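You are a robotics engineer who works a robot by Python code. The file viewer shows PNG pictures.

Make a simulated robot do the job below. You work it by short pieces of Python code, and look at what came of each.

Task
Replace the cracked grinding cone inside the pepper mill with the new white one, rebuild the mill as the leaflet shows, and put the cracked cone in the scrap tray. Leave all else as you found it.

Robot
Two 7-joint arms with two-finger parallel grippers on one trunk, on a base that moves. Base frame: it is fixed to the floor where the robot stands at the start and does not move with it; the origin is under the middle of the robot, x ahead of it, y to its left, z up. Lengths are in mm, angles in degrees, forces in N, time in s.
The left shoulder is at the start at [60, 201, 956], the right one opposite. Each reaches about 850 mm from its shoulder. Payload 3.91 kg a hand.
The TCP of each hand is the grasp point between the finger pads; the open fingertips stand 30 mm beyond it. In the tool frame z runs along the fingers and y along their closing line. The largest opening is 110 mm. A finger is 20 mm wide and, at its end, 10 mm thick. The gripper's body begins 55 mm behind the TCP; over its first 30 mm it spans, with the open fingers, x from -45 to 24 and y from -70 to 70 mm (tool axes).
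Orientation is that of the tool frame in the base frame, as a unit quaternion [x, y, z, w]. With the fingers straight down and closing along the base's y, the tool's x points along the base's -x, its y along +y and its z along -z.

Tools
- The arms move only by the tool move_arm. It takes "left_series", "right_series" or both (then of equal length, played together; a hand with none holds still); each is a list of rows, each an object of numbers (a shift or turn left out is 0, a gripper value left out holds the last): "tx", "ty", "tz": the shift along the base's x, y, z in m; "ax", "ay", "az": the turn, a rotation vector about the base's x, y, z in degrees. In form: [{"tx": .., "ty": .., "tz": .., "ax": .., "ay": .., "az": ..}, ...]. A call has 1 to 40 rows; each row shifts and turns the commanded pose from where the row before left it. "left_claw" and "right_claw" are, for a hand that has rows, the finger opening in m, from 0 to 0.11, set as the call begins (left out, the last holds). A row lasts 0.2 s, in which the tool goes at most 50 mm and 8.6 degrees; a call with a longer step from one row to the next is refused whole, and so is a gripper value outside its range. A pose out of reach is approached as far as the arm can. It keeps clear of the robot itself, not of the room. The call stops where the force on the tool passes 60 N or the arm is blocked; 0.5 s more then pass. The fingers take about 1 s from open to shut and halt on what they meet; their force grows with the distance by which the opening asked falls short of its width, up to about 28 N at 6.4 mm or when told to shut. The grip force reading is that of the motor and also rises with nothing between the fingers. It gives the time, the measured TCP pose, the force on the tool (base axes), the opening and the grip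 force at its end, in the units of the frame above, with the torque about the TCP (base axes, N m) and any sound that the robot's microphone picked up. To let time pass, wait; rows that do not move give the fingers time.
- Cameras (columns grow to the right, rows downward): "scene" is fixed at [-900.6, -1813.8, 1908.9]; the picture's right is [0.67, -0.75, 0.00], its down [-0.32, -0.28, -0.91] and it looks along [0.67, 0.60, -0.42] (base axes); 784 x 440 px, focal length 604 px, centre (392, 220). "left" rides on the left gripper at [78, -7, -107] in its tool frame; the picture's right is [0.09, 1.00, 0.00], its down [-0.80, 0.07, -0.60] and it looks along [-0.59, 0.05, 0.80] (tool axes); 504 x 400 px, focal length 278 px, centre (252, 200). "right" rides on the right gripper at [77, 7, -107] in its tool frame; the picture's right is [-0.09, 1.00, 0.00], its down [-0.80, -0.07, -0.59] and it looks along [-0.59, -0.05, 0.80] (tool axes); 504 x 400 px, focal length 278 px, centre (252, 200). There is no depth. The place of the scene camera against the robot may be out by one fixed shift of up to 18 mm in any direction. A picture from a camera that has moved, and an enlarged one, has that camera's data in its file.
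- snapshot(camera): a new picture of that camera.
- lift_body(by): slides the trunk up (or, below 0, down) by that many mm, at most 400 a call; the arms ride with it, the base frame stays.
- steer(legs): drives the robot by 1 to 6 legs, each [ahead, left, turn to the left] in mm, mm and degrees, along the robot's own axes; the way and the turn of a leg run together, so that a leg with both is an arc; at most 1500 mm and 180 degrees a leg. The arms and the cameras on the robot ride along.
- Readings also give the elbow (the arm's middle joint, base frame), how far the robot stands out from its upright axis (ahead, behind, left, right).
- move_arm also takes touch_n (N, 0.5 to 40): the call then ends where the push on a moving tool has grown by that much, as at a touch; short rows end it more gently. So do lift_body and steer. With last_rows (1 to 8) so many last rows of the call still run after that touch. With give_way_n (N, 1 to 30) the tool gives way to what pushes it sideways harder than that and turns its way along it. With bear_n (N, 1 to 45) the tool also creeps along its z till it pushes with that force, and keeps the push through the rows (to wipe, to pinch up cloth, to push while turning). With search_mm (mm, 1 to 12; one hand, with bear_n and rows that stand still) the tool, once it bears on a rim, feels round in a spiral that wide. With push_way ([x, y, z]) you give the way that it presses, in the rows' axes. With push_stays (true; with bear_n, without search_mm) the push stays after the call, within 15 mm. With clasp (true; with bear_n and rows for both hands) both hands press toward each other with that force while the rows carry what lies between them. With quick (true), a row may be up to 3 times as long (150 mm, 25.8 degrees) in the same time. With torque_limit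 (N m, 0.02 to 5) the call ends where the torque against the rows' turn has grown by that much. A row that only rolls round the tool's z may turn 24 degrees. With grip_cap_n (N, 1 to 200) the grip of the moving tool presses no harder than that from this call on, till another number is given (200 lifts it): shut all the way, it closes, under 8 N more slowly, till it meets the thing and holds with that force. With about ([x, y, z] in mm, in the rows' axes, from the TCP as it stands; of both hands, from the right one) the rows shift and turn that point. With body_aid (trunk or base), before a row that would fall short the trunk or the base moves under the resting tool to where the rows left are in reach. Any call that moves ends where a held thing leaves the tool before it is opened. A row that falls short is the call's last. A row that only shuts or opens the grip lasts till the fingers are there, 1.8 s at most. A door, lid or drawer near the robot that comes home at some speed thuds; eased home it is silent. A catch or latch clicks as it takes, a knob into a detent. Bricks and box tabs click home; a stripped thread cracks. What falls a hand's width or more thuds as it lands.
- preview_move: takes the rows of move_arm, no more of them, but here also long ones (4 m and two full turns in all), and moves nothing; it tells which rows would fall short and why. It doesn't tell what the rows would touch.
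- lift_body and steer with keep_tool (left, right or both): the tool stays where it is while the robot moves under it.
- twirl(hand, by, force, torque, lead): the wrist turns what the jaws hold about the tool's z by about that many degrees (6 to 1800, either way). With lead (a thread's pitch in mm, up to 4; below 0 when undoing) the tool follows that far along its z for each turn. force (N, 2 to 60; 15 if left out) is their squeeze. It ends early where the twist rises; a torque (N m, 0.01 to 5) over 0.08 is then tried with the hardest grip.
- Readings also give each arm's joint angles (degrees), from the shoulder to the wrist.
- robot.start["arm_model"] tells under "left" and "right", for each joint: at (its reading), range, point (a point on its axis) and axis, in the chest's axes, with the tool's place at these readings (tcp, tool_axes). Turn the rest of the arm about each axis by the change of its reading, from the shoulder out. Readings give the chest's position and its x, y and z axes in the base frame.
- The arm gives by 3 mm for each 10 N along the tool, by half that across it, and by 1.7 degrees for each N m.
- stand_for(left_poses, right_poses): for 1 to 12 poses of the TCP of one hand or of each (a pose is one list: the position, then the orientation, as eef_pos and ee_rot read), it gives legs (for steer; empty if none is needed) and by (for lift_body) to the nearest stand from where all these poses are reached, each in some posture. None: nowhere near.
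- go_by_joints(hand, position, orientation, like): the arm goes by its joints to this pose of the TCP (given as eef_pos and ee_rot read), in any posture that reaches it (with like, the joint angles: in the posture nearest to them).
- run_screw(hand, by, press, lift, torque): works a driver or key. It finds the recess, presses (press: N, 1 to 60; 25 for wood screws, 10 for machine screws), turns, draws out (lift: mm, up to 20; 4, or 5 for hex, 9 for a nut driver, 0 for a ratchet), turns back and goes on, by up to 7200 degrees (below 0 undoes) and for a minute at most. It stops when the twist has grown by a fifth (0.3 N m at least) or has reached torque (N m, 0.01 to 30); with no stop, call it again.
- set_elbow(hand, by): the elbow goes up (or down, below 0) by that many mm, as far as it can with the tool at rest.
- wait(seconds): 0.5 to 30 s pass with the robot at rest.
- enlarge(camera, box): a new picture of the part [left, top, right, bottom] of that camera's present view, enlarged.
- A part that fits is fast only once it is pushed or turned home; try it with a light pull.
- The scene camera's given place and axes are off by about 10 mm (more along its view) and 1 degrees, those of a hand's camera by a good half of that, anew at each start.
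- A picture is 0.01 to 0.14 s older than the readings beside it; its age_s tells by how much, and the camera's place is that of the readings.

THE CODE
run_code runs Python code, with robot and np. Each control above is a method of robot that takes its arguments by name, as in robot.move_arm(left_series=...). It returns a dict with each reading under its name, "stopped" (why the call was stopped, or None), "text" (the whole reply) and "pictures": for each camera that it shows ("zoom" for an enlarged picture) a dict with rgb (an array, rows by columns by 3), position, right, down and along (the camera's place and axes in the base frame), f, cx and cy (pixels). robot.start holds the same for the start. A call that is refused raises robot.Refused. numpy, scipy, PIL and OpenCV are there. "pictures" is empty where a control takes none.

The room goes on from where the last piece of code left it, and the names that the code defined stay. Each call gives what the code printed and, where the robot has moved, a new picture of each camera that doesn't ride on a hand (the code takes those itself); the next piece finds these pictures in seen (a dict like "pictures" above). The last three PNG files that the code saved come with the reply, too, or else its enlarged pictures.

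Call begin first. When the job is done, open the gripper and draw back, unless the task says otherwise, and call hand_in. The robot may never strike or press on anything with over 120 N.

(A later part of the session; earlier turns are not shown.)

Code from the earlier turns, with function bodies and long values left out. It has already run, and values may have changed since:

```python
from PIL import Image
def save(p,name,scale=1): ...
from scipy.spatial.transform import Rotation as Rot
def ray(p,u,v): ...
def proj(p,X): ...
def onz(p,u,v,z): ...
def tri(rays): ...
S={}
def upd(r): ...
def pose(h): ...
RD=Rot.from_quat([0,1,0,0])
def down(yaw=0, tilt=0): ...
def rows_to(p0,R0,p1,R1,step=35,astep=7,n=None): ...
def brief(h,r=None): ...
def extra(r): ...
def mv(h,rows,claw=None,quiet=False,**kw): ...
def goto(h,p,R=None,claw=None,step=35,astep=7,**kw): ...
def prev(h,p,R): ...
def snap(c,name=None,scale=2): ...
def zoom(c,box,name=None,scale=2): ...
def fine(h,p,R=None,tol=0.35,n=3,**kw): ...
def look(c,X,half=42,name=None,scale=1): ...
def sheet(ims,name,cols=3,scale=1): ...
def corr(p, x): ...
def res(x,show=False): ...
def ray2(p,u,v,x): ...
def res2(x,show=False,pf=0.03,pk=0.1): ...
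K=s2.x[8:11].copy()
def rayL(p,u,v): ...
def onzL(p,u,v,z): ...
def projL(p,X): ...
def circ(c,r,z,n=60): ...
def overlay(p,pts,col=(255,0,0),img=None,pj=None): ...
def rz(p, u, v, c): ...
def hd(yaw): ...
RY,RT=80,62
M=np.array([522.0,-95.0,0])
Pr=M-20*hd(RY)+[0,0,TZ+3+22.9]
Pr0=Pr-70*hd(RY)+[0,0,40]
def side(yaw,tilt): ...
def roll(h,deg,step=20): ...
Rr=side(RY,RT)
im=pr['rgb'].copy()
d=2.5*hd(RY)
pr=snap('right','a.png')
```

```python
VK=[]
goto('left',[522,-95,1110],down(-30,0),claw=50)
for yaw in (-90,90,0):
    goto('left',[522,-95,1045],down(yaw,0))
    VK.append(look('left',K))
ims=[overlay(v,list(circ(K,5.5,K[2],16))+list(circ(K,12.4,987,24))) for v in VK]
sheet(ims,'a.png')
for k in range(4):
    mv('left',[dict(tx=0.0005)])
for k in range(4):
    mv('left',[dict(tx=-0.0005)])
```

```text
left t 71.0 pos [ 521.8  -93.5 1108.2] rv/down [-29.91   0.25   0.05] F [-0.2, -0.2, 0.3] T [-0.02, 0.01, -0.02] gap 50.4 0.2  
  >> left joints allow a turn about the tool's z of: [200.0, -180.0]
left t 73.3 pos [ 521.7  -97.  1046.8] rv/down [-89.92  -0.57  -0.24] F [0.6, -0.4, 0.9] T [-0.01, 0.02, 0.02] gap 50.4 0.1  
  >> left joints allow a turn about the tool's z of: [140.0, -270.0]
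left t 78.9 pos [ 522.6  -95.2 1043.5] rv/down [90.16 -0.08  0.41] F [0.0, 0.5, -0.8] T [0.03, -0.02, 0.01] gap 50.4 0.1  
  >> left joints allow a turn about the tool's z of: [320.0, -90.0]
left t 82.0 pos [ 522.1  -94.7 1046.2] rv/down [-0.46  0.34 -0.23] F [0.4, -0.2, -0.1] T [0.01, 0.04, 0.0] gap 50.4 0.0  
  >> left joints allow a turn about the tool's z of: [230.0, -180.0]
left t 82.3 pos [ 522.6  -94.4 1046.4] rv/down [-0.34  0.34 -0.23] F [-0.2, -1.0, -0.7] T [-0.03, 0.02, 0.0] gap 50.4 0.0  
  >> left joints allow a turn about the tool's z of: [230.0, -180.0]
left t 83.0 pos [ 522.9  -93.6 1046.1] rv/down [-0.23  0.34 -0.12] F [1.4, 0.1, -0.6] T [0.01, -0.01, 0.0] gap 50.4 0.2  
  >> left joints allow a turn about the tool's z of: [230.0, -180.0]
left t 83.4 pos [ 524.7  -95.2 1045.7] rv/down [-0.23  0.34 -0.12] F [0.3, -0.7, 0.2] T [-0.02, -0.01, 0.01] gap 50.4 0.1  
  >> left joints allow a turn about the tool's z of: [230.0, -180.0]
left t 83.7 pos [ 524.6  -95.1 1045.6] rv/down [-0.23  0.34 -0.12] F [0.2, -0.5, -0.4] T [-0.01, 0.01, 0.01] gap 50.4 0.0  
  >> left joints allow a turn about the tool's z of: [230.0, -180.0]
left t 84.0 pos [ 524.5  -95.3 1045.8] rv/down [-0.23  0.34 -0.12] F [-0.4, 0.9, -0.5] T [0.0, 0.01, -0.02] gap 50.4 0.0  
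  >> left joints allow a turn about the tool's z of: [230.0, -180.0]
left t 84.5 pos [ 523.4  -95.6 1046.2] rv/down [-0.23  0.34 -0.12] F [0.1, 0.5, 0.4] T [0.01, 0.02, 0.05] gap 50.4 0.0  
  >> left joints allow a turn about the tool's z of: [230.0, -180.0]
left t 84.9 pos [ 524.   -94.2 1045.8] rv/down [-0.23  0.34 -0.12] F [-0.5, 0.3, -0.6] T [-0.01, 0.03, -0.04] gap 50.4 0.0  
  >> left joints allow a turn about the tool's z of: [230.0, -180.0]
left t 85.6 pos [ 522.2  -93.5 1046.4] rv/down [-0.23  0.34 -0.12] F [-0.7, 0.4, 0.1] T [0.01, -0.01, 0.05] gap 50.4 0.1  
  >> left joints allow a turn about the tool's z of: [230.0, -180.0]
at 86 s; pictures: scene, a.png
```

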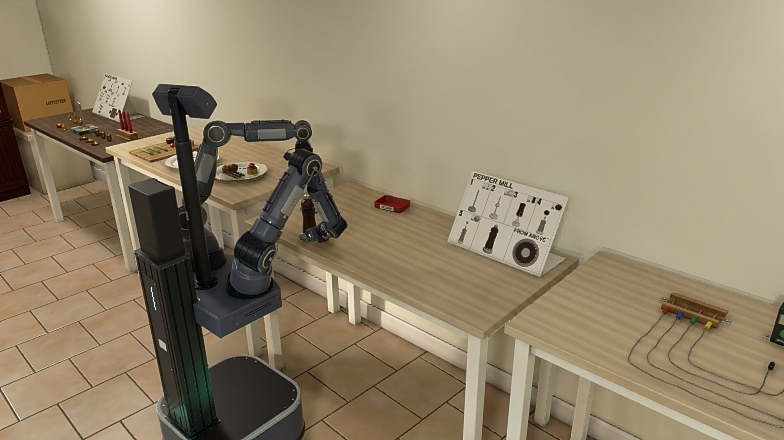

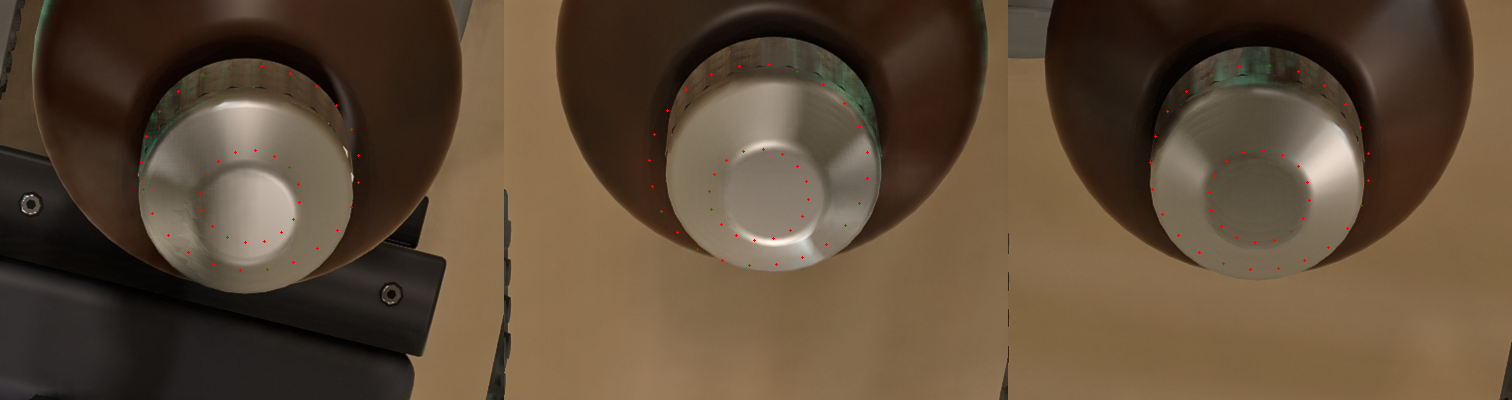

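```python
CMD={'left':[np.array([522.55,-94.6,1046.0]),pose('left')[1]],'right':[np.array([518.8,-113.2,825.4]),pose('right')[1]]}
def mv(h,rows,claw=None,quiet=False,**kw):
    a={h+'_series':rows}
    if claw is not None: a[h+'_claw']=claw/1000
    r=upd(robot.move_arm(**a,**kw))
    p,R=CMD[h]; p0=p.copy()
    for w in rows:
        p=p+1000*np.array([w.get('tx',0),w.get('ty',0),w.get('tz',0)])
        R=Rot.from_rotvec([w.get('ax',0),w.get('ay',0),w.get('az',0)],degrees=True)*R
    pm_,Rm=pose(h)
    if any(k in kw for k in('bear_n','give_way_n','search_mm','about')):
        p,R=pm_,Rm
    elif r['stopped']:
        d=p-p0
        if np.linalg.norm(d)>1e-6:
            s=np.clip((pm_-p0)@d/(d@d),0,1); p=p0+s*d
            R=Rot.from_rotvec(s*(R*CMD[h][1].inv()).as_rotvec())*CMD[h][1]
        else: R=Rm
    CMD[h]=[p,R]
    if not quiet: brief(h); extra(r)
    return r
def brief(h):
    p,R=pose(h); pc,Rc=CMD[h]
    print(h,'t',S['t'],'cmd',pc.round(1),'dev',(p-pc).round(1),(R*Rc.inv()).as_rotvec(degrees=True).round(2),'F',S[h+'_force'],'T',S[h+'_ft_torque'],'gap',S[h+'_finger_gap'],S[h+'_finger_force'],'STOP' if S.get('stopped') else '')
def extra(r):
    keys=('t:','left_','right_','trunk travel','robot x','stands out','chest ','left joints allow','right joints allow')
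    L=[l for l in r['text'].split('\n') if not l.startswith(keys)]
    if L: print('  >>',' | '.join(L))
def goto(h,p,R=None,claw=None,step=35,astep=7,settle=0,**kw):
    p0,R0=CMD[h]
    if R is None: R=R0
    rows=rows_to(p0,R0,p,R,step,astep)+[{}]*settle
    for i in range(0,len(rows),40):
        r=mv(h,rows[i:i+40],claw,**kw)
        if r['stopped']: break
    return r
def rel(h,d,**kw): return goto(h,CMD[h][0]+np.array(d,float),**kw)
def wait(t=0.6,hs=('left','right')):
    r=upd(robot.wait(seconds=t))
    for h in hs: brief(h)
    extra(r); return r
def prev(h,p,R):
    p0,R0=CMD[h]; r=robot.preview_move(**{h+'_series':rows_to(p0,R0,p,R,n=8)}); print(r['text'])
def recam(p,c):
    # put the camera at the commanded position instead of the noisy reading
    if c!='scene':
        p['pose']=pose(c); p['cmd']=(CMD[c][0].copy(),CMD[c][1])
        dv=CMD[c][0]-p['pose'][0]
        if np.linalg.norm(dv)<3:
            p['position']=np.array(p['position'])+dv; p['pose']=(CMD[c][0].copy(),p['pose'][1])
    return p
def snap(c,name=None,scale=2):
    p=recam(robot.snapshot(camera=c)['pictures'][c],c)
    if name: save(p,name,scale)
    return p
def zoom(c,box,name=None,scale=2):
    p=recam(robot.enlarge(camera=c,box=[int(round(b)) for b in box])['pictures']['zoom'],c)
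    if name: save(p,name,scale)
    return p
def look(c,X,half=42,name=None,scale=1):
    p=snap(c); u,v=(projL if c=='left' else proj)(p,X); W,H=(504,400) if c!='scene' else (784,440)
    hw=half; hh=half*H/W
    u=np.clip(u,hw,W-hw); v=np.clip(v,hh,H-hh)
    z=zoom(c,[u-hw,v-hh,u+hw,v+hh],name,scale); z['full']=p
    return z
K=np.array([521.8,-95.2,994.3])
goto('left',[K[0],K[1],1025],down(0,0),claw=36)
goto('left',[K[0],K[1],1007],step=4,touch_n=4)
z1=look('left',K-[0,0,8],half=60,name='a.png',scale=2)
z2=look('scene',K-[0,0,8],half=40,name='b.png',scale=1)
```

```text
left t 86.4 cmd [ 521.8  -95.2 1025. ] dev [1.1 2.1 0.2] [ 0.11  0.   -0.34] F [0.2, -1.1, 0.5] T [0.01, -0.01, 0.01] gap 36.2 0.0 
left t 87.8 cmd [ 521.8  -95.2 1007. ] dev [-0.2 -0.8 -0.7] [ 0.    0.   -0.23] F [0.3, 0.5, 0.5] T [0.01, -0.01, 0.01] gap 36.2 0.1
at 88 s; pictures: scene, a.png, b.png
```

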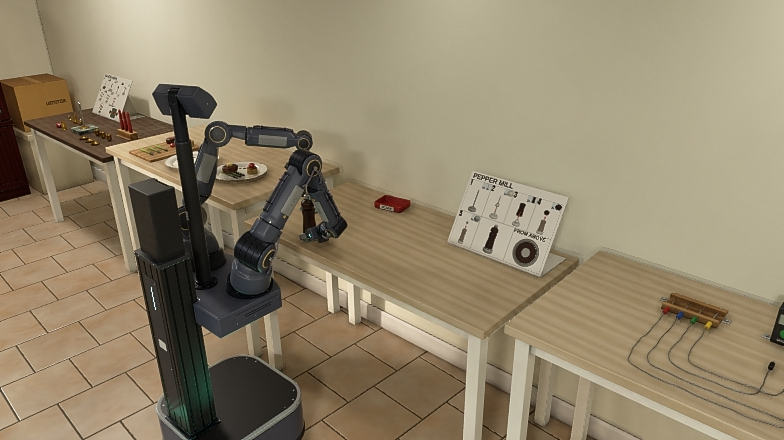

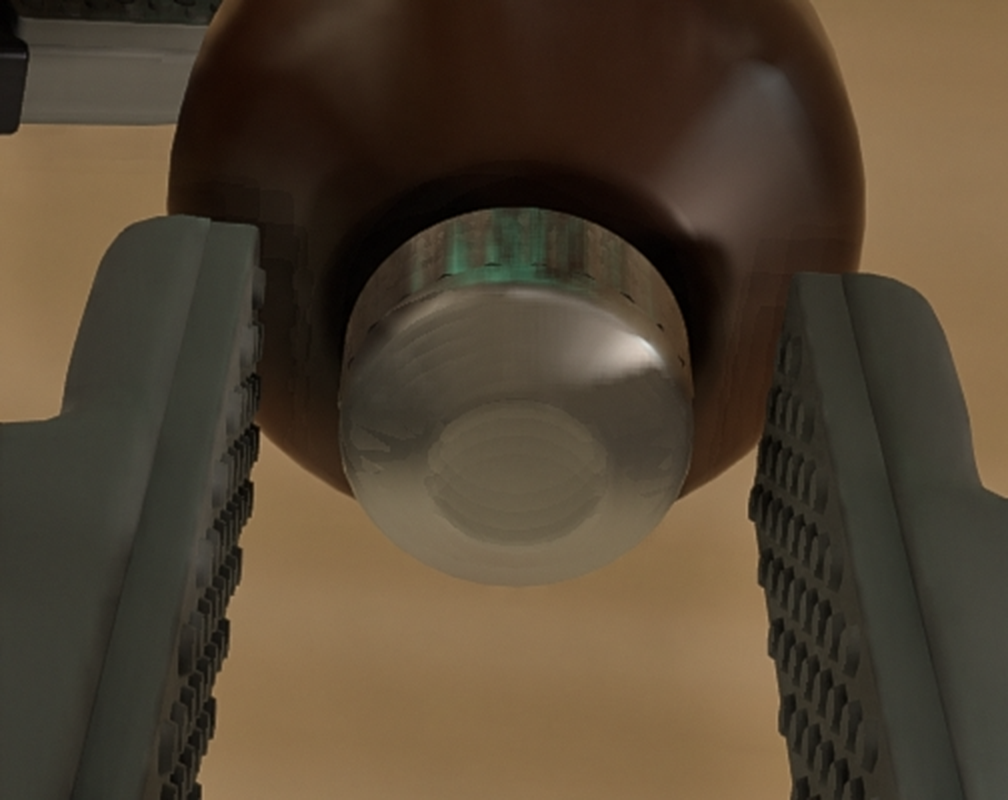

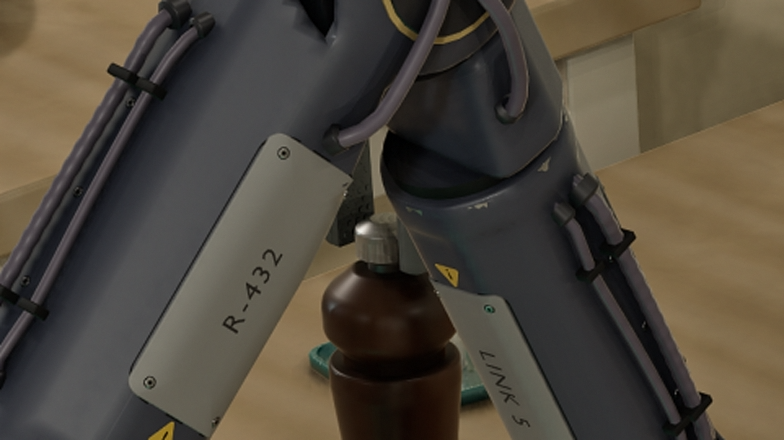

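```python
mv('left',[{}]*6,claw=0,grip_cap_n=15)
wait()
rel('left',[0,0,3],step=0.5,touch_n=4)
wait()
z1=look('left',K-[0,0,8],half=60,name='a.png',scale=2)
```

```text
left t 90.2 cmd [ 521.8  -95.2 1007. ] dev [-0.1 -0.2  1.4] [-0.23 -0.11 -0.34] F [-1.0, -0.3, 2.3] T [0.06, 0.06, -0.03] gap 24.3 13.3 
left t 90.8 cmd [ 521.8  -95.2 1007. ] dev [-0.1 -0.2  1.4] [-0.23 -0.11 -0.34] F [-1.0, -0.5, 2.0] T [0.0, 0.11, -0.03] gap 24.3 13.4 
right t 90.8 cmd [ 518.8 -113.2  825.4] dev [-0.7  0.8  0.9] [0.08 0.06 0.05] F [2.0, -2.0, -0.4] T [-0.09, -0.13, 0.03] gap 71.1 27.4 
left t 92.3 cmd [ 521.8  -95.2 1007.9] dev [-0.5 -0.5  0. ] [-0.34 -0.11 -0.23] F [-0.4, -0.6, -0.8] T [-0.04, 0.05, -0.01] gap 24.3 12.8 STOP
  >> stopped in row 5 (left hand): the force on the tool changed by as much as was asked; the commanded pose now lies on the row's line, as far along as the tool got
left t 92.9 cmd [ 521.8  -95.2 1007.9] dev [-1.4  0.3  0.3] [-0.34 -0.23 -0.23] F [1.6, -0.9, -0.7] T [-0.08, -0.08, 0.06] gap 24.3 12.8 
right t 92.9 cmd [ 518.8 -113.2  825.4] dev [-0.8  1.   1.1] [-0.01 -0.17  0.28] F [-0.7, -1.4, 0.4] T [-0.07, -0.08, 0.03] gap 71.1 27.3
at 93 s; pictures: scene, a.png
```

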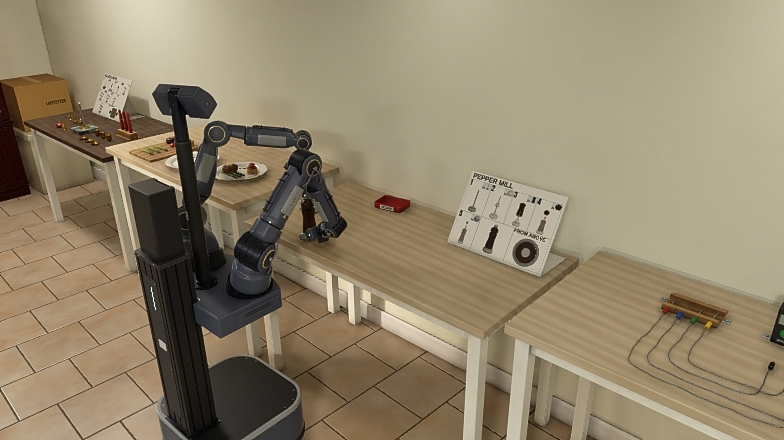

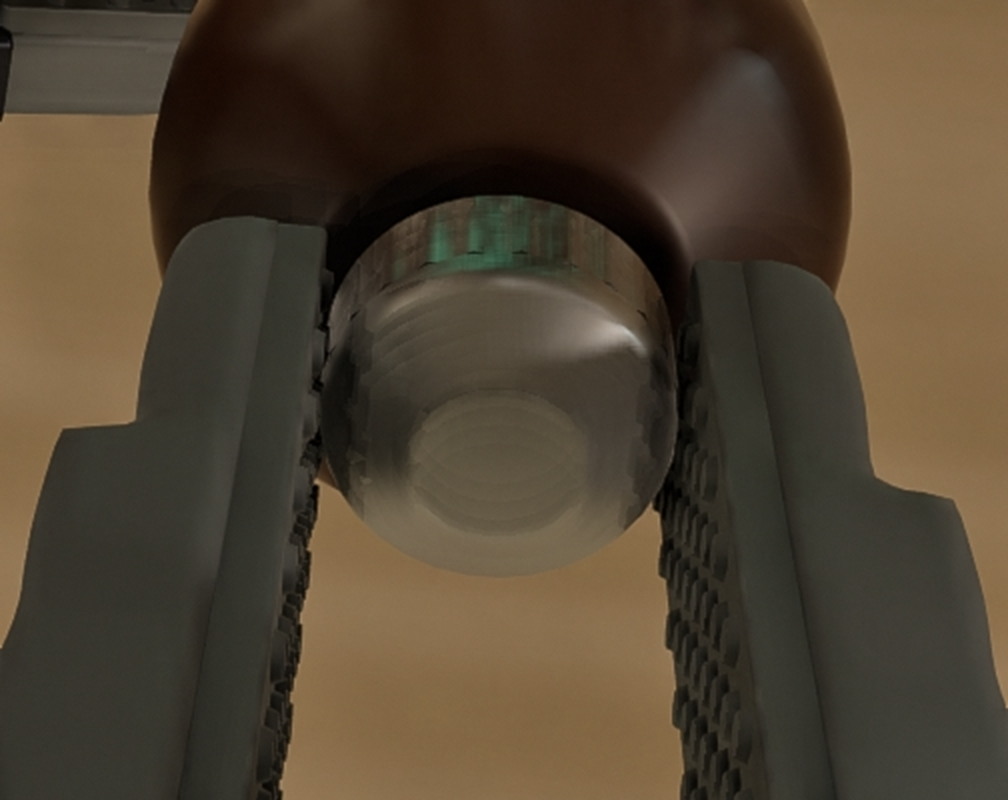

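```python
rel('left',[0,0,3],step=0.5,touch_n=5)
wait()
z2=look('left',K-[0,0,8],half=60,name='a.png',scale=2)
```

```text
left t 94.3 cmd [ 521.8  -95.2 1008.3] dev [-1.4  0.4  0. ] [-0.23 -0.11 -0.23] F [1.0, -0.5, 0.7] T [-0.02, -0.04, -0.04] gap 24.3 13.0 STOP
  >> stopped in row 4 (left hand): the force on the tool changed by as much as was asked; the commanded pose now lies on the row's line, as far along as the tool got
left t 94.9 cmd [ 521.8  -95.2 1008.3] dev [-1.4  0.3  0. ] [-0.23 -0.11 -0.23] F [0.8, 0.2, 0.8] T [0.0, 0.0, 0.0] gap 24.3 13.0 
right t 94.9 cmd [ 518.8 -113.2  825.4] dev [-0.6  1.2  1.1] [-0.13 -0.27  0.31] F [-1.4, -1.1, 0.4] T [0.01, -0.03, 0.07] gap 71.1 27.3
at 95 s; pictures: scene, a.png
```

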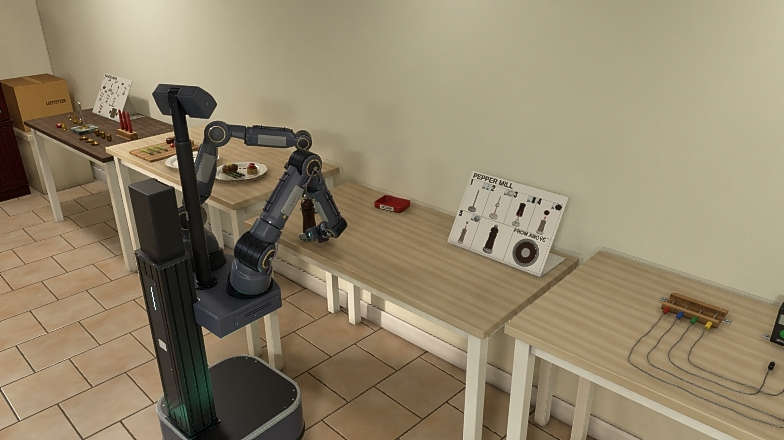

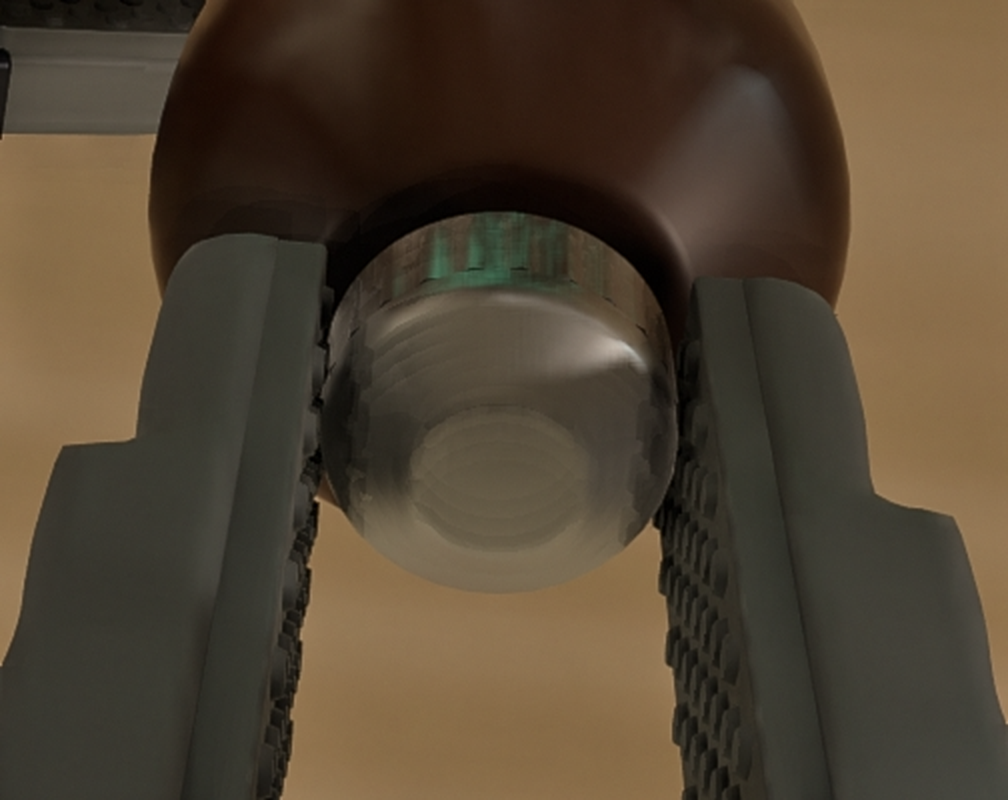

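```python
mv('left',[{}]*3,claw=0,grip_cap_n=200)
for k in range(4):
    r=mv('left',[dict(az=2.5)]*4+[{}]*2,torque_limit=0.5); brief('right')
    if r['stopped']: break
z2=look('left',K-[0,0,8],half=60,name='a.png',scale=2)
pr=snap('right','b.png')
```

```text
left t 95.6 cmd [ 521.8  -95.2 1008.3] dev [-1.4  0.  -0.1] [ 0.   -0.23 -0.34] F [1.4, 0.9, 0.1] T [0.01, -0.06, 0.01] gap 24.1 27.2 
left t 96.9 cmd [ 521.8  -95.2 1008.3] dev [-1.2 -0.2 -0.1] [ 0.13 -0.22 -0.13] F [1.4, 1.3, 2.8] T [0.02, -0.03, -0.04] gap 24.1 26.7 
right t 96.9 cmd [ 518.8 -113.2  825.4] dev [-0.6  1.1  1. ] [-0.01 -0.17  0.28] F [-0.3, -1.4, 0.3] T [0.1, -0.01, 0.07] gap 71.1 27.2 
left t 98.2 cmd [ 521.8  -95.2 1008.3] dev [ 0.2  0.5 -0.6] [ 0.13 -0.09 -0.19] F [-0.3, 1.1, 2.0] T [-0.14, -0.07, 0.01] gap 24.1 26.8 
right t 98.2 cmd [ 518.8 -113.2  825.4] dev [-0.5  1.2  0.9] [-0.18  0.03  0.29] F [-0.3, -2.2, -0.7] T [0.11, 0.12, 0.1] gap 71.1 27.1 
left t 99.9 cmd [ 521.8  -95.2 1008.3] dev [ 0.1  0.5 -0.6] [-0.   0.  -0.2] F [0.6, 0.3, -1.4] T [0.0, -0.04, 0.01] gap 24.1 27.3 
right t 99.9 cmd [ 518.8 -113.2  825.4] dev [-0.5  1.2  1. ] [-0.18  0.03  0.29] F [-1.0, -2.5, -0.5] T [-0.06, 0.08, -0.01] gap 71.1 27.3 
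left t 101.2 cmd [ 521.8  -95.2 1008.3] dev [ 0.7  1.1 -2. ] [-0.22 -0.08 -0.12] F [-1.1, -0.1, -0.2] T [-0.09, 0.01, -0.02] gap 24.1 27.1 
right t 101.2 cmd [ 518.8 -113.2  825.4] dev [-0.5  1.3  1. ] [-0.29  0.01  0.18] F [0.5, -0.6, 0.8] T [0.08, 0.19, 0.02] gap 71.1 27.2
at 101 s; pictures: scene, a.png, b.png
```

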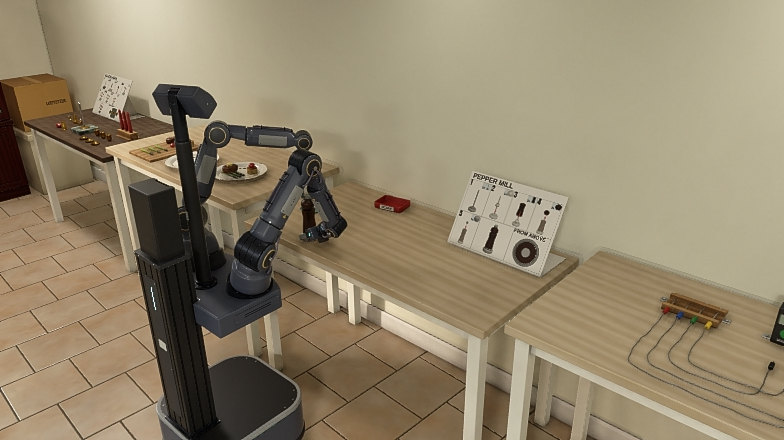

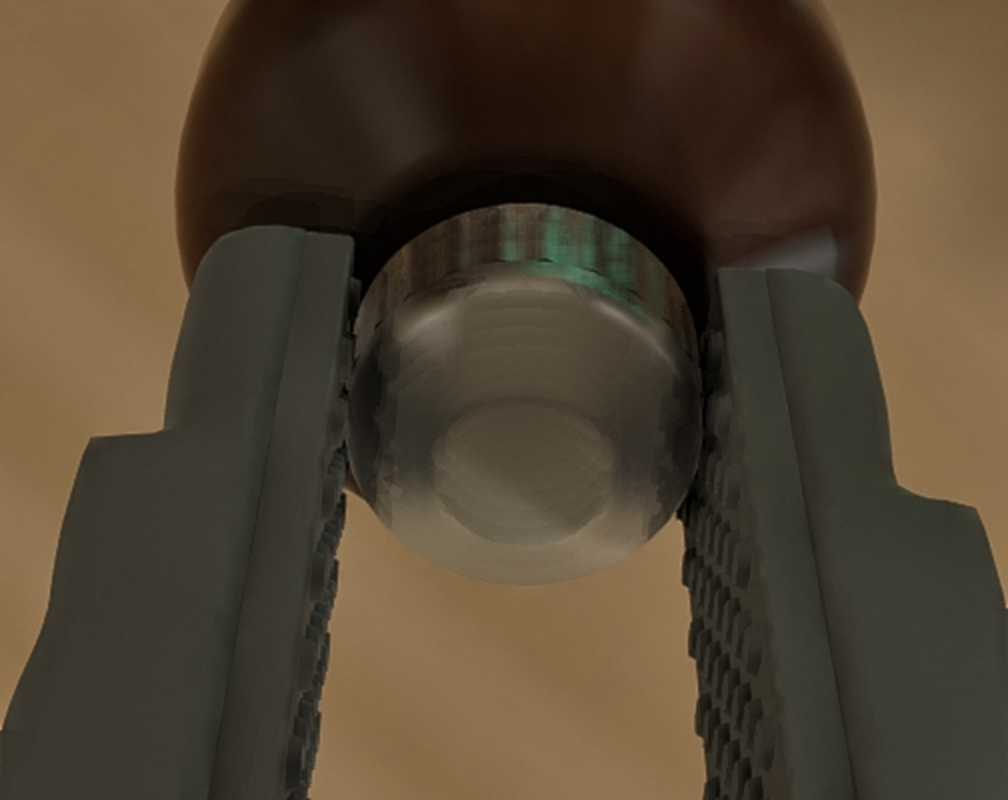

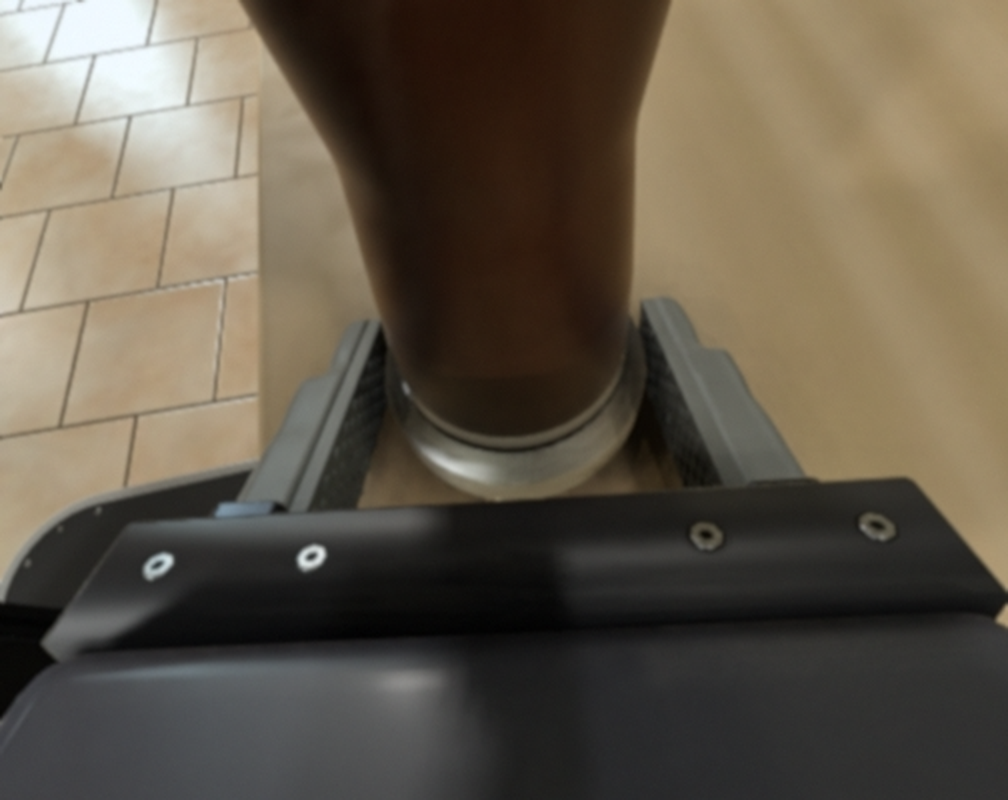

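```python
def sync(h):
    CMD[h]=list(pose(h))
r=upd(robot.twirl(hand='left',by=-360,force=15,lead=-1.0)); extra(r); brief('left'); brief('right'); print(S['left_eef_pos'],(pose('left')[1]*RD.inv()).as_euler('ZYX',degrees=True))
sync('left')
z3=look('left',K-[0,0,8],half=60,name='a.png',scale=2)
z2=look('scene',K-[0,0,8],half=40,name='b.png',scale=1)
```

```text
>> fingers rolled: -360.0 | strokes: 4
left t 134.3 cmd [ 521.8  -95.2 1008.3] dev [1.1 0.7 0.6] [ 0.54  0.2  -0.01] F [-0.6, -0.2, 0.2] T [-0.02, 0.0, 0.04] gap 38.2 0.2 
right t 134.3 cmd [ 518.8 -113.2  825.4] dev [-0.1  1.6  1.1] [-0.58  0.11  0.22] F [0.5, -1.4, 0.4] T [0.02, -0.06, -0.01] gap 71.1 26.9 
[522.9, -94.5, 1008.9] [39.98486804 -0.1958366   0.53827435]
at 134 s; pictures: scene, a.png, b.png
```

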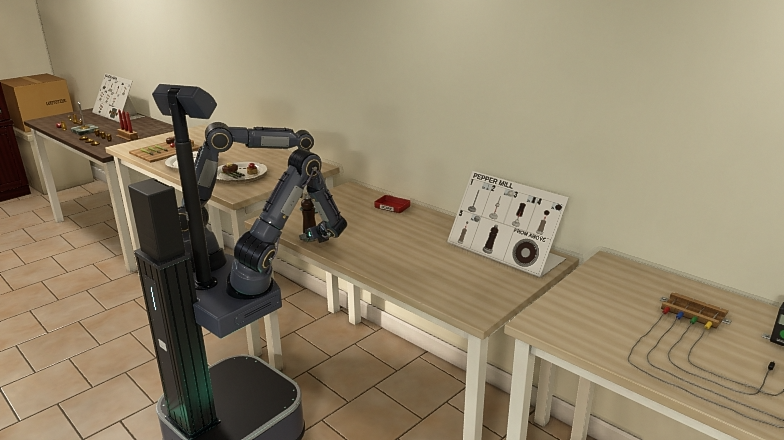

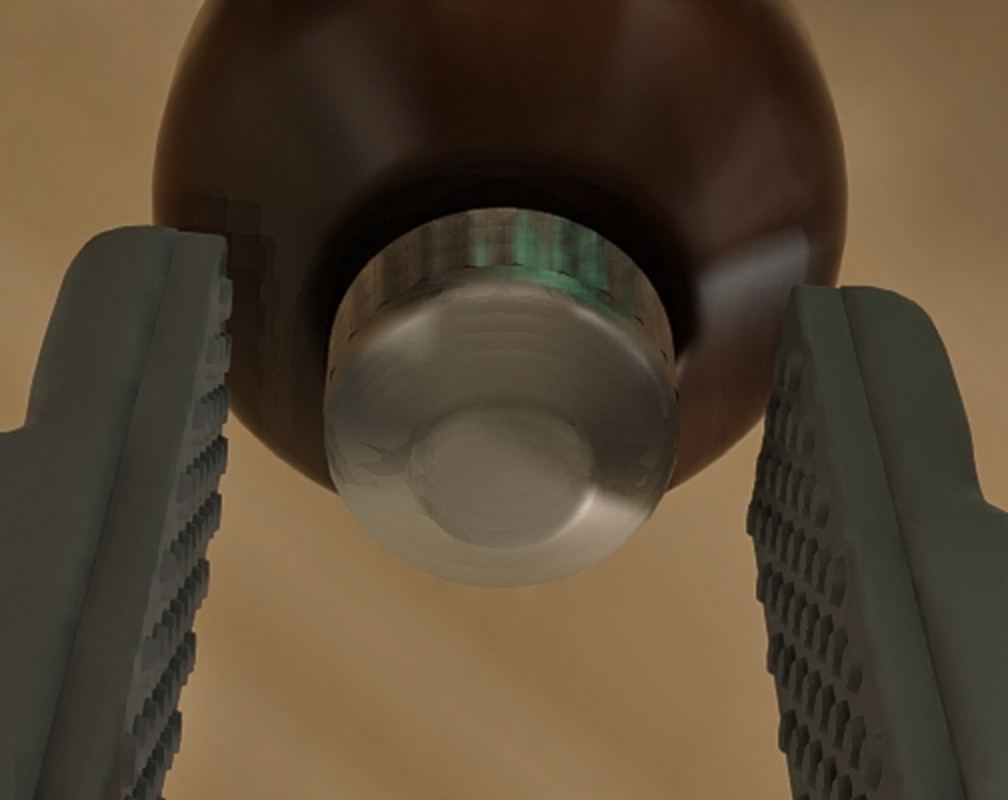

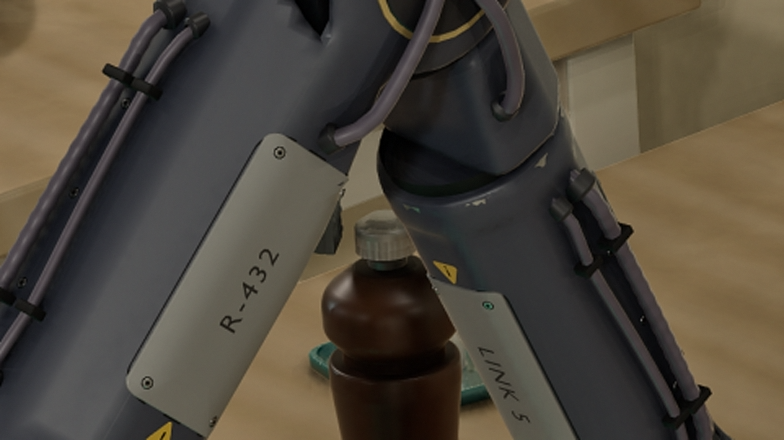

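```python
r=upd(robot.twirl(hand='left',by=-1080,force=15,lead=-1.0)); extra(r); brief('left'); brief('right'); print(S['left_eef_pos'],(pose('left')[1]*RD.inv()).as_euler('ZYX',degrees=True))
sync('left')
z3=look('left',K-[0,0,8],half=60,name='a.png',scale=2)
z2=look('scene',K-[0,0,8],half=40,name='b.png',scale=1)
```

```text
>> fingers rolled: -840.0 | strokes: 6
left t 195.4 cmd [ 522.9  -94.5 1008.9] dev [-1.4 -2.4  4.8] [  0.82  -1.23 120.55] F [0.5, 0.4, 0.4] T [0.01, -0.02, -0.03] gap 37.6 0.0 
right t 195.4 cmd [ 518.8 -113.2  825.4] dev [0.2 1.9 1.1] [-0.58  0.11  0.22] F [0.5, -2.0, -0.3] T [-0.16, 0.18, 0.09] gap 71.1 27.9 
[521.5, -96.9, 1013.7] [160.55151748  -0.68059152  -0.58066975]
at 195 s; pictures: scene, a.png, b.png
```

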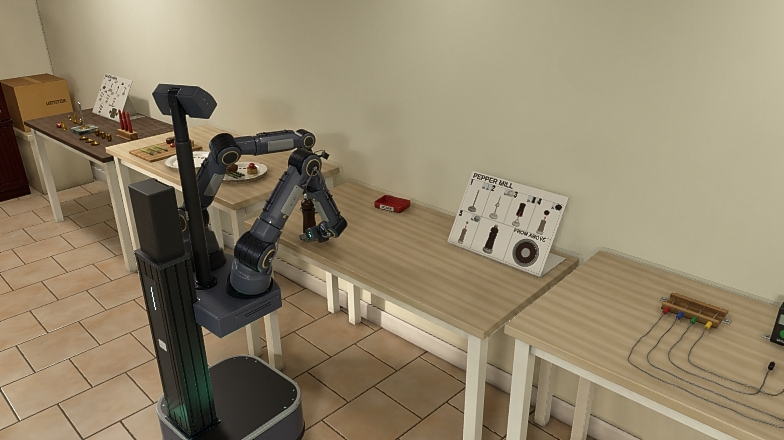

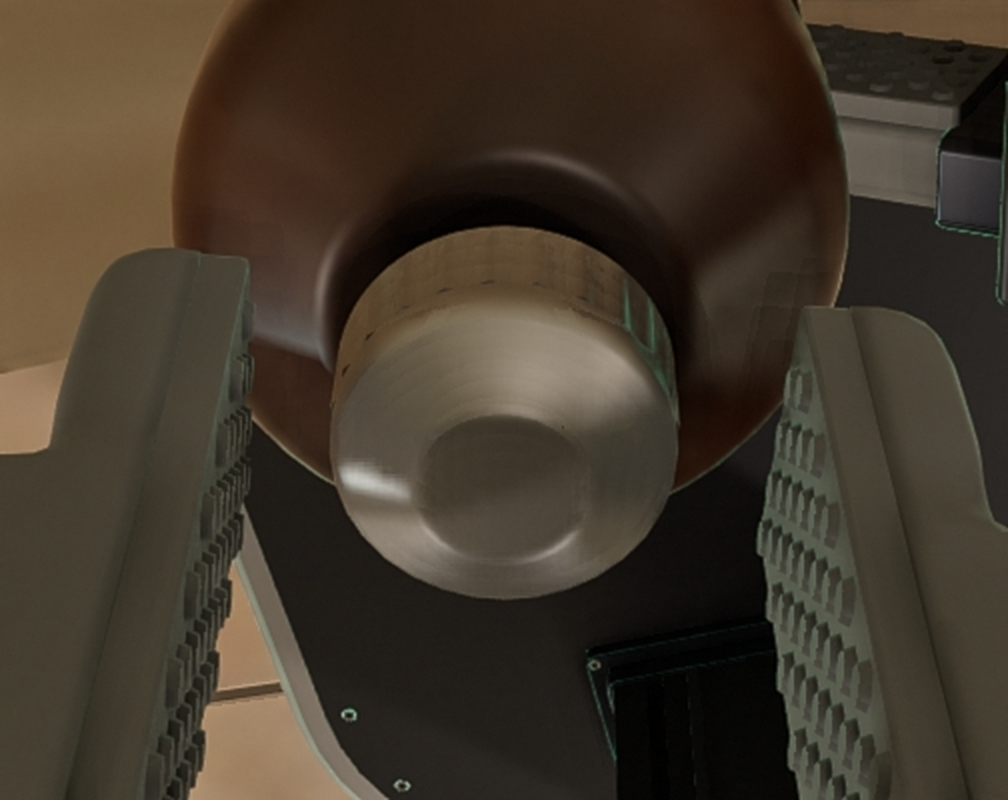

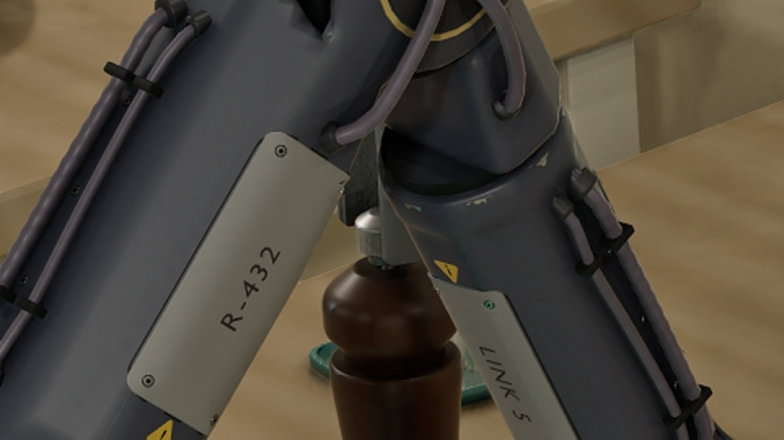

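```python
print(r['text'][-400:], r['stopped'])
r=upd(robot.twirl(hand='left',by=-720,force=15,lead=-1.0)); extra(r); print(r['stopped']); brief('left'); brief('right'); print(S['left_eef_pos'],(pose('left')[1]*RD.inv()).as_euler('ZYX',degrees=True))
sync('left')
z3=look('left',K-[0,0,4],half=60,name='a.png',scale=2)
z2=look('scene',K-[0,0,8],half=40,name='b.png',scale=1)
```

```text
ight_finger_force: 27.9
right_joint angles: [-16.5, 43.8, -26.1, 113.1, 81.7, 59.3, 29.0]
right_elbow: [354.2, -295.1, 1208.2]
trunk travel left (down, up): [-400.0, 190.0]
robot x, y, heading: [70.1, -69.0, 0.1]
stands out: [554.0, 287.0, 291.0, 290.0]
chest position: [73.1, -73.1, 954.7]
chest axes: [[1.0, 0.0, -0.002], [0.0, 1.0, 0.0008], [0.002, -0.0008, 1.0]]
fingers rolled: -840.0
strokes: 6 None
  >> fingers rolled: -360.0 | strokes: 3 | stopped: it has come off its thread and is still held
it has come off its thread and is still held
left t 224.3 cmd [ 521.5  -96.9 1013.7] dev [1.9 1.3 4.6] [0.06 0.34 0.  ] F [0.1, 0.5, -1.2] T [-0.02, -0.03, 0.0] gap 23.4 12.9 STOP
right t 224.3 cmd [ 518.8 -113.2  825.4] dev [0.2 1.8 1.1] [-0.58  0.11  0.22] F [1.0, -1.7, 0.3] T [0.04, -0.18, -0.14] gap 71.1 27.6 STOP
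[523.4, -95.6, 1018.3] [160.55271759  -1.01927435  -0.522638  ]
at 224 s; pictures: scene, a.png, b.png
```

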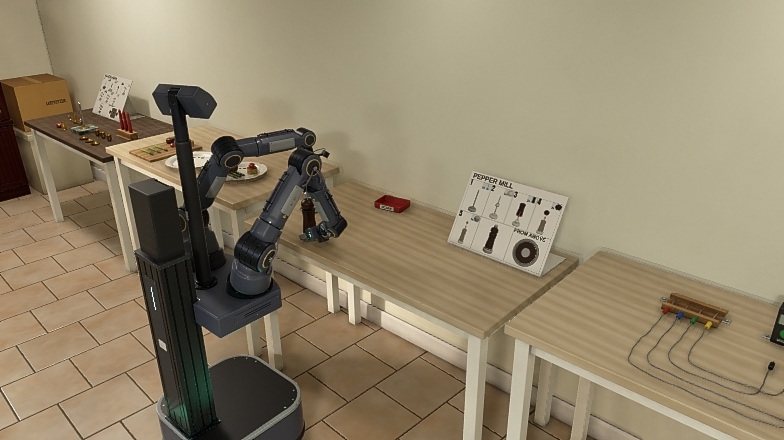

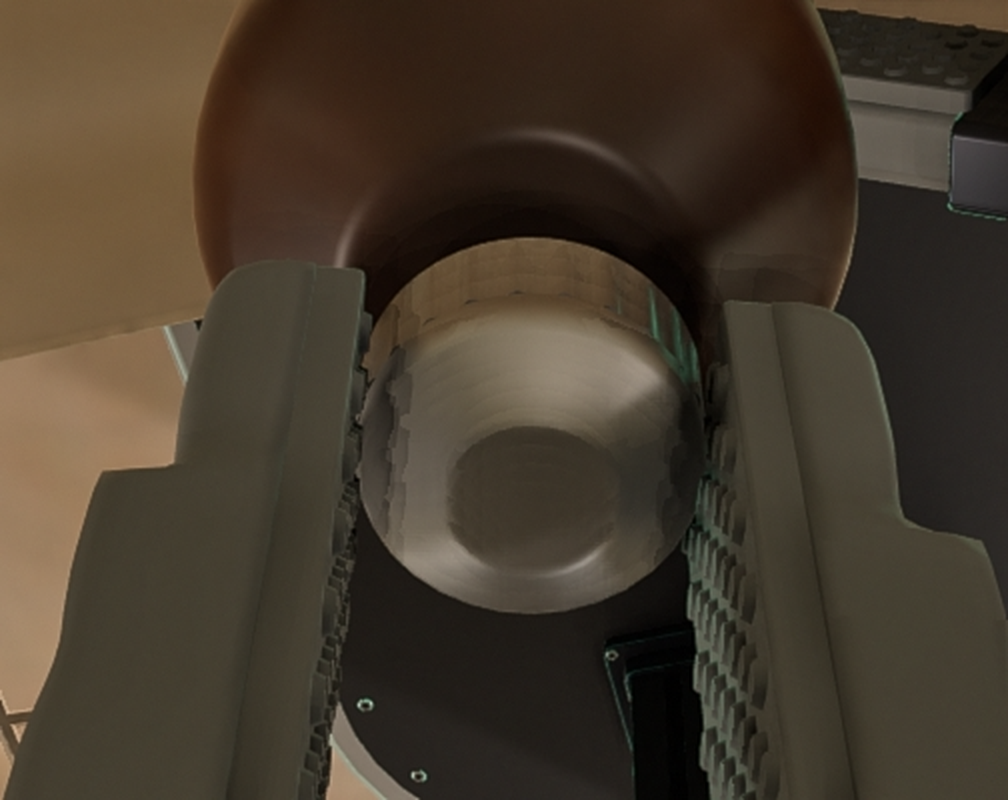

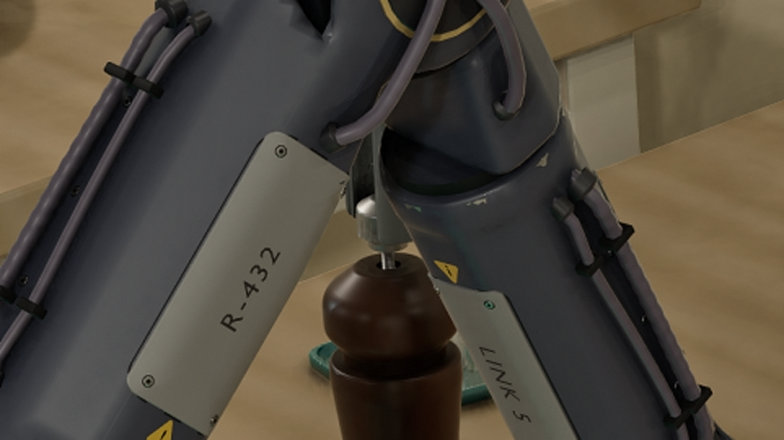

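```python
KNOB_OFF=(CMD['left'][0].copy(),CMD['left'][1])
r=rel('left',[0,0,20],step=3,touch_n=5)
if not r['stopped']:
    z2=look('scene',K+[0,0,5],half=30,name='b.png',scale=1.3)
    rel('left',[0,0,30])
    goto('left',[560,-60,1070],down(80))
    goto('left',[690,-20,1000],down(0))
    goto('left',[690,-20,860],down(0))
    print(S['left_joint angles'])
    z3=snap('left','a.png')
```

```text
left t 226.4 cmd [ 523.4  -95.6 1038.3] dev [-0.4 -1.7  0.5] [ 0.13  0.09 -0.02] F [-0.5, -0.8, -1.1] T [0.01, -0.03, 0.02] gap 23.4 27.1 
left t 227.1 cmd [ 523.4  -95.6 1068.3] dev [-0.7 -0.9  0.8] [ 0.13  0.09 -0.02] F [0.4, 0.7, -0.6] T [0.0, 0.0, 0.02] gap 23.4 27.6 
left t 230.5 cmd [ 560.  -60. 1070.] dev [-1.5 -0.5 -0.5] [ 0.24 -0.1   0.18] F [-0.3, -0.4, -1.2] T [0.01, -0.02, 0.0] gap 23.4 26.9 
left t 233.4 cmd [ 690.  -20. 1000.] dev [1.9 0.2 0.2] [-0.34  0.    0.  ] F [0.4, 0.0, -1.0] T [0.01, 0.03, -0.01] gap 23.4 27.2 
left t 235.1 cmd [690. -20. 860.] dev [-0.3  0.5  1.9] [-0.34 -0.    0.11] F [0.0, -0.2, -1.1] T [0.02, -0.01, 0.01] gap 23.4 27.1 
[-30.4, 63.6, -31.9, 50.7, 9.5, 74.7, 10.9]
at 235 s; pictures: scene, b.png, a.png
```

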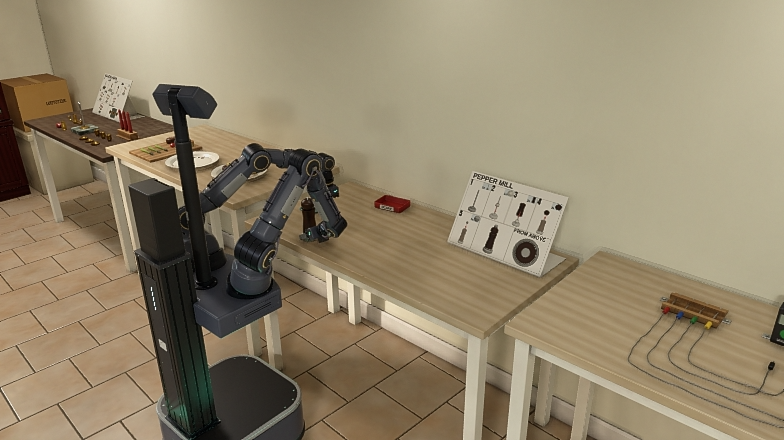

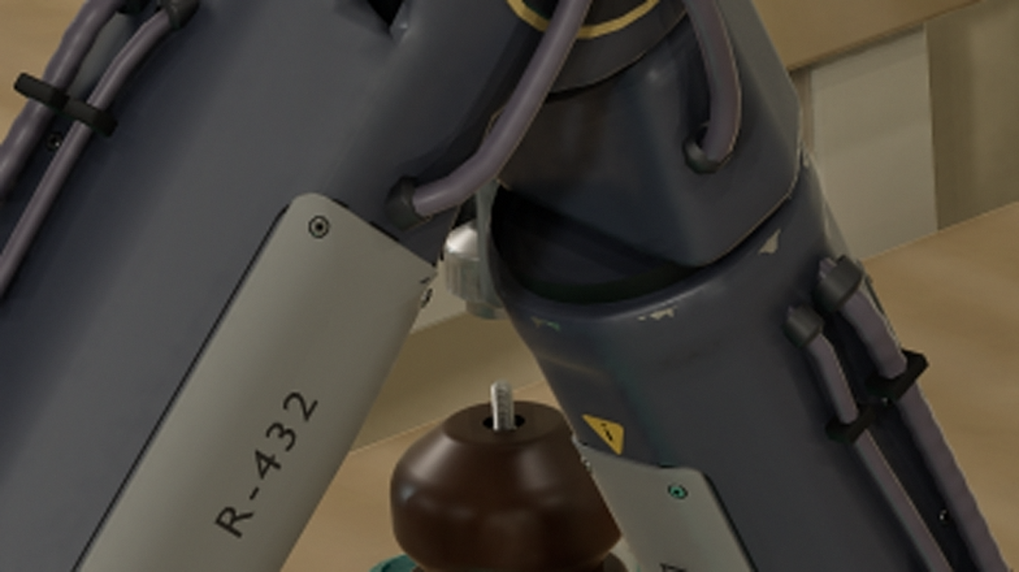

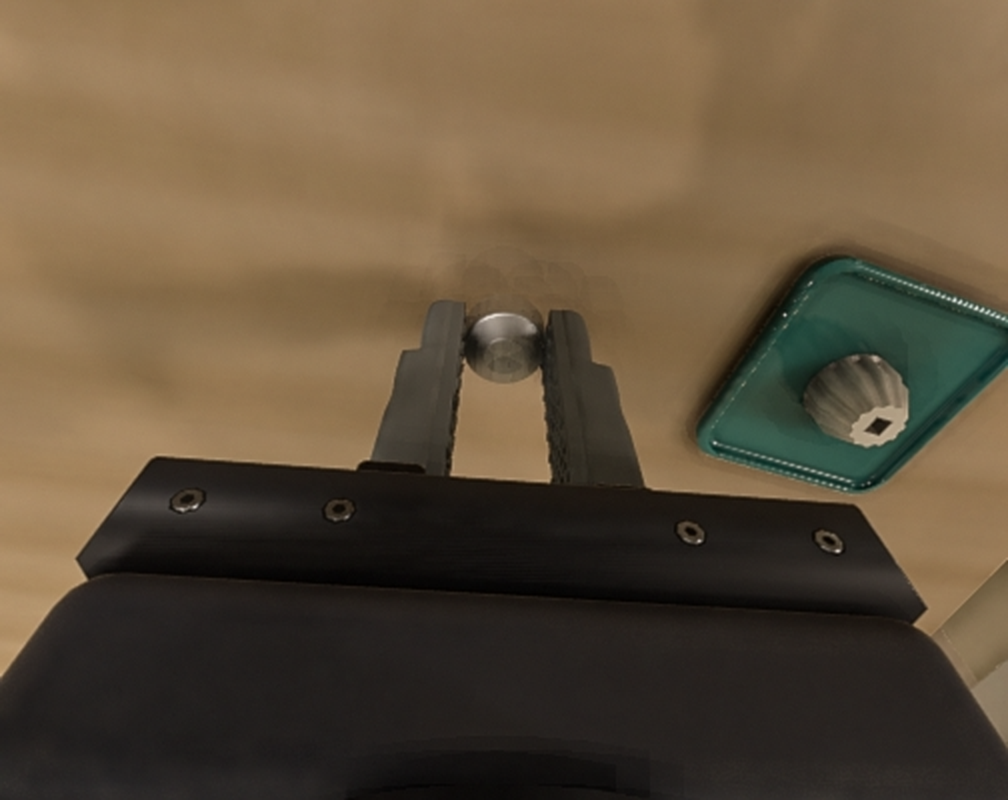

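```python
goto('left',[690,-20,845],step=8)
r=goto('left',[690,-20,828],step=1.5,touch_n=3)
wait(0.5,['left'])
KNOB_P=CMD['left'][0].copy()
zk0=look('left',KNOB_P-[0,0,25],half=60,name='a.png',scale=1.5)
```

```text
left t 236.1 cmd [690. -20. 845.] dev [-1.4  1.4 -1.2] [-0.34 -0.    0.11] F [0.3, 0.3, -0.8] T [0.02, 0.01, 0.0] gap 23.4 26.8 
left t 238.0 cmd [690.  -20.  838.3] dev [-0.2 -1.4  0. ] [-0.34 -0.    0.11] F [0.2, -0.7, -0.5] T [-0.03, -0.01, -0.03] gap 23.4 27.1 STOP
  >> stopped in row 7 (left hand): the force on the tool changed by as much as was asked; the commanded pose now lies on the row's line, as far along as the tool got
left t 238.5 cmd [690.  -20.  838.3] dev [-0.1 -1.3  0. ] [-0.34 -0.    0.11] F [-0.3, 0.1, -0.9] T [0.01, 0.02, 0.03] gap 23.4 27.0
at 238 s; pictures: scene, a.png
```

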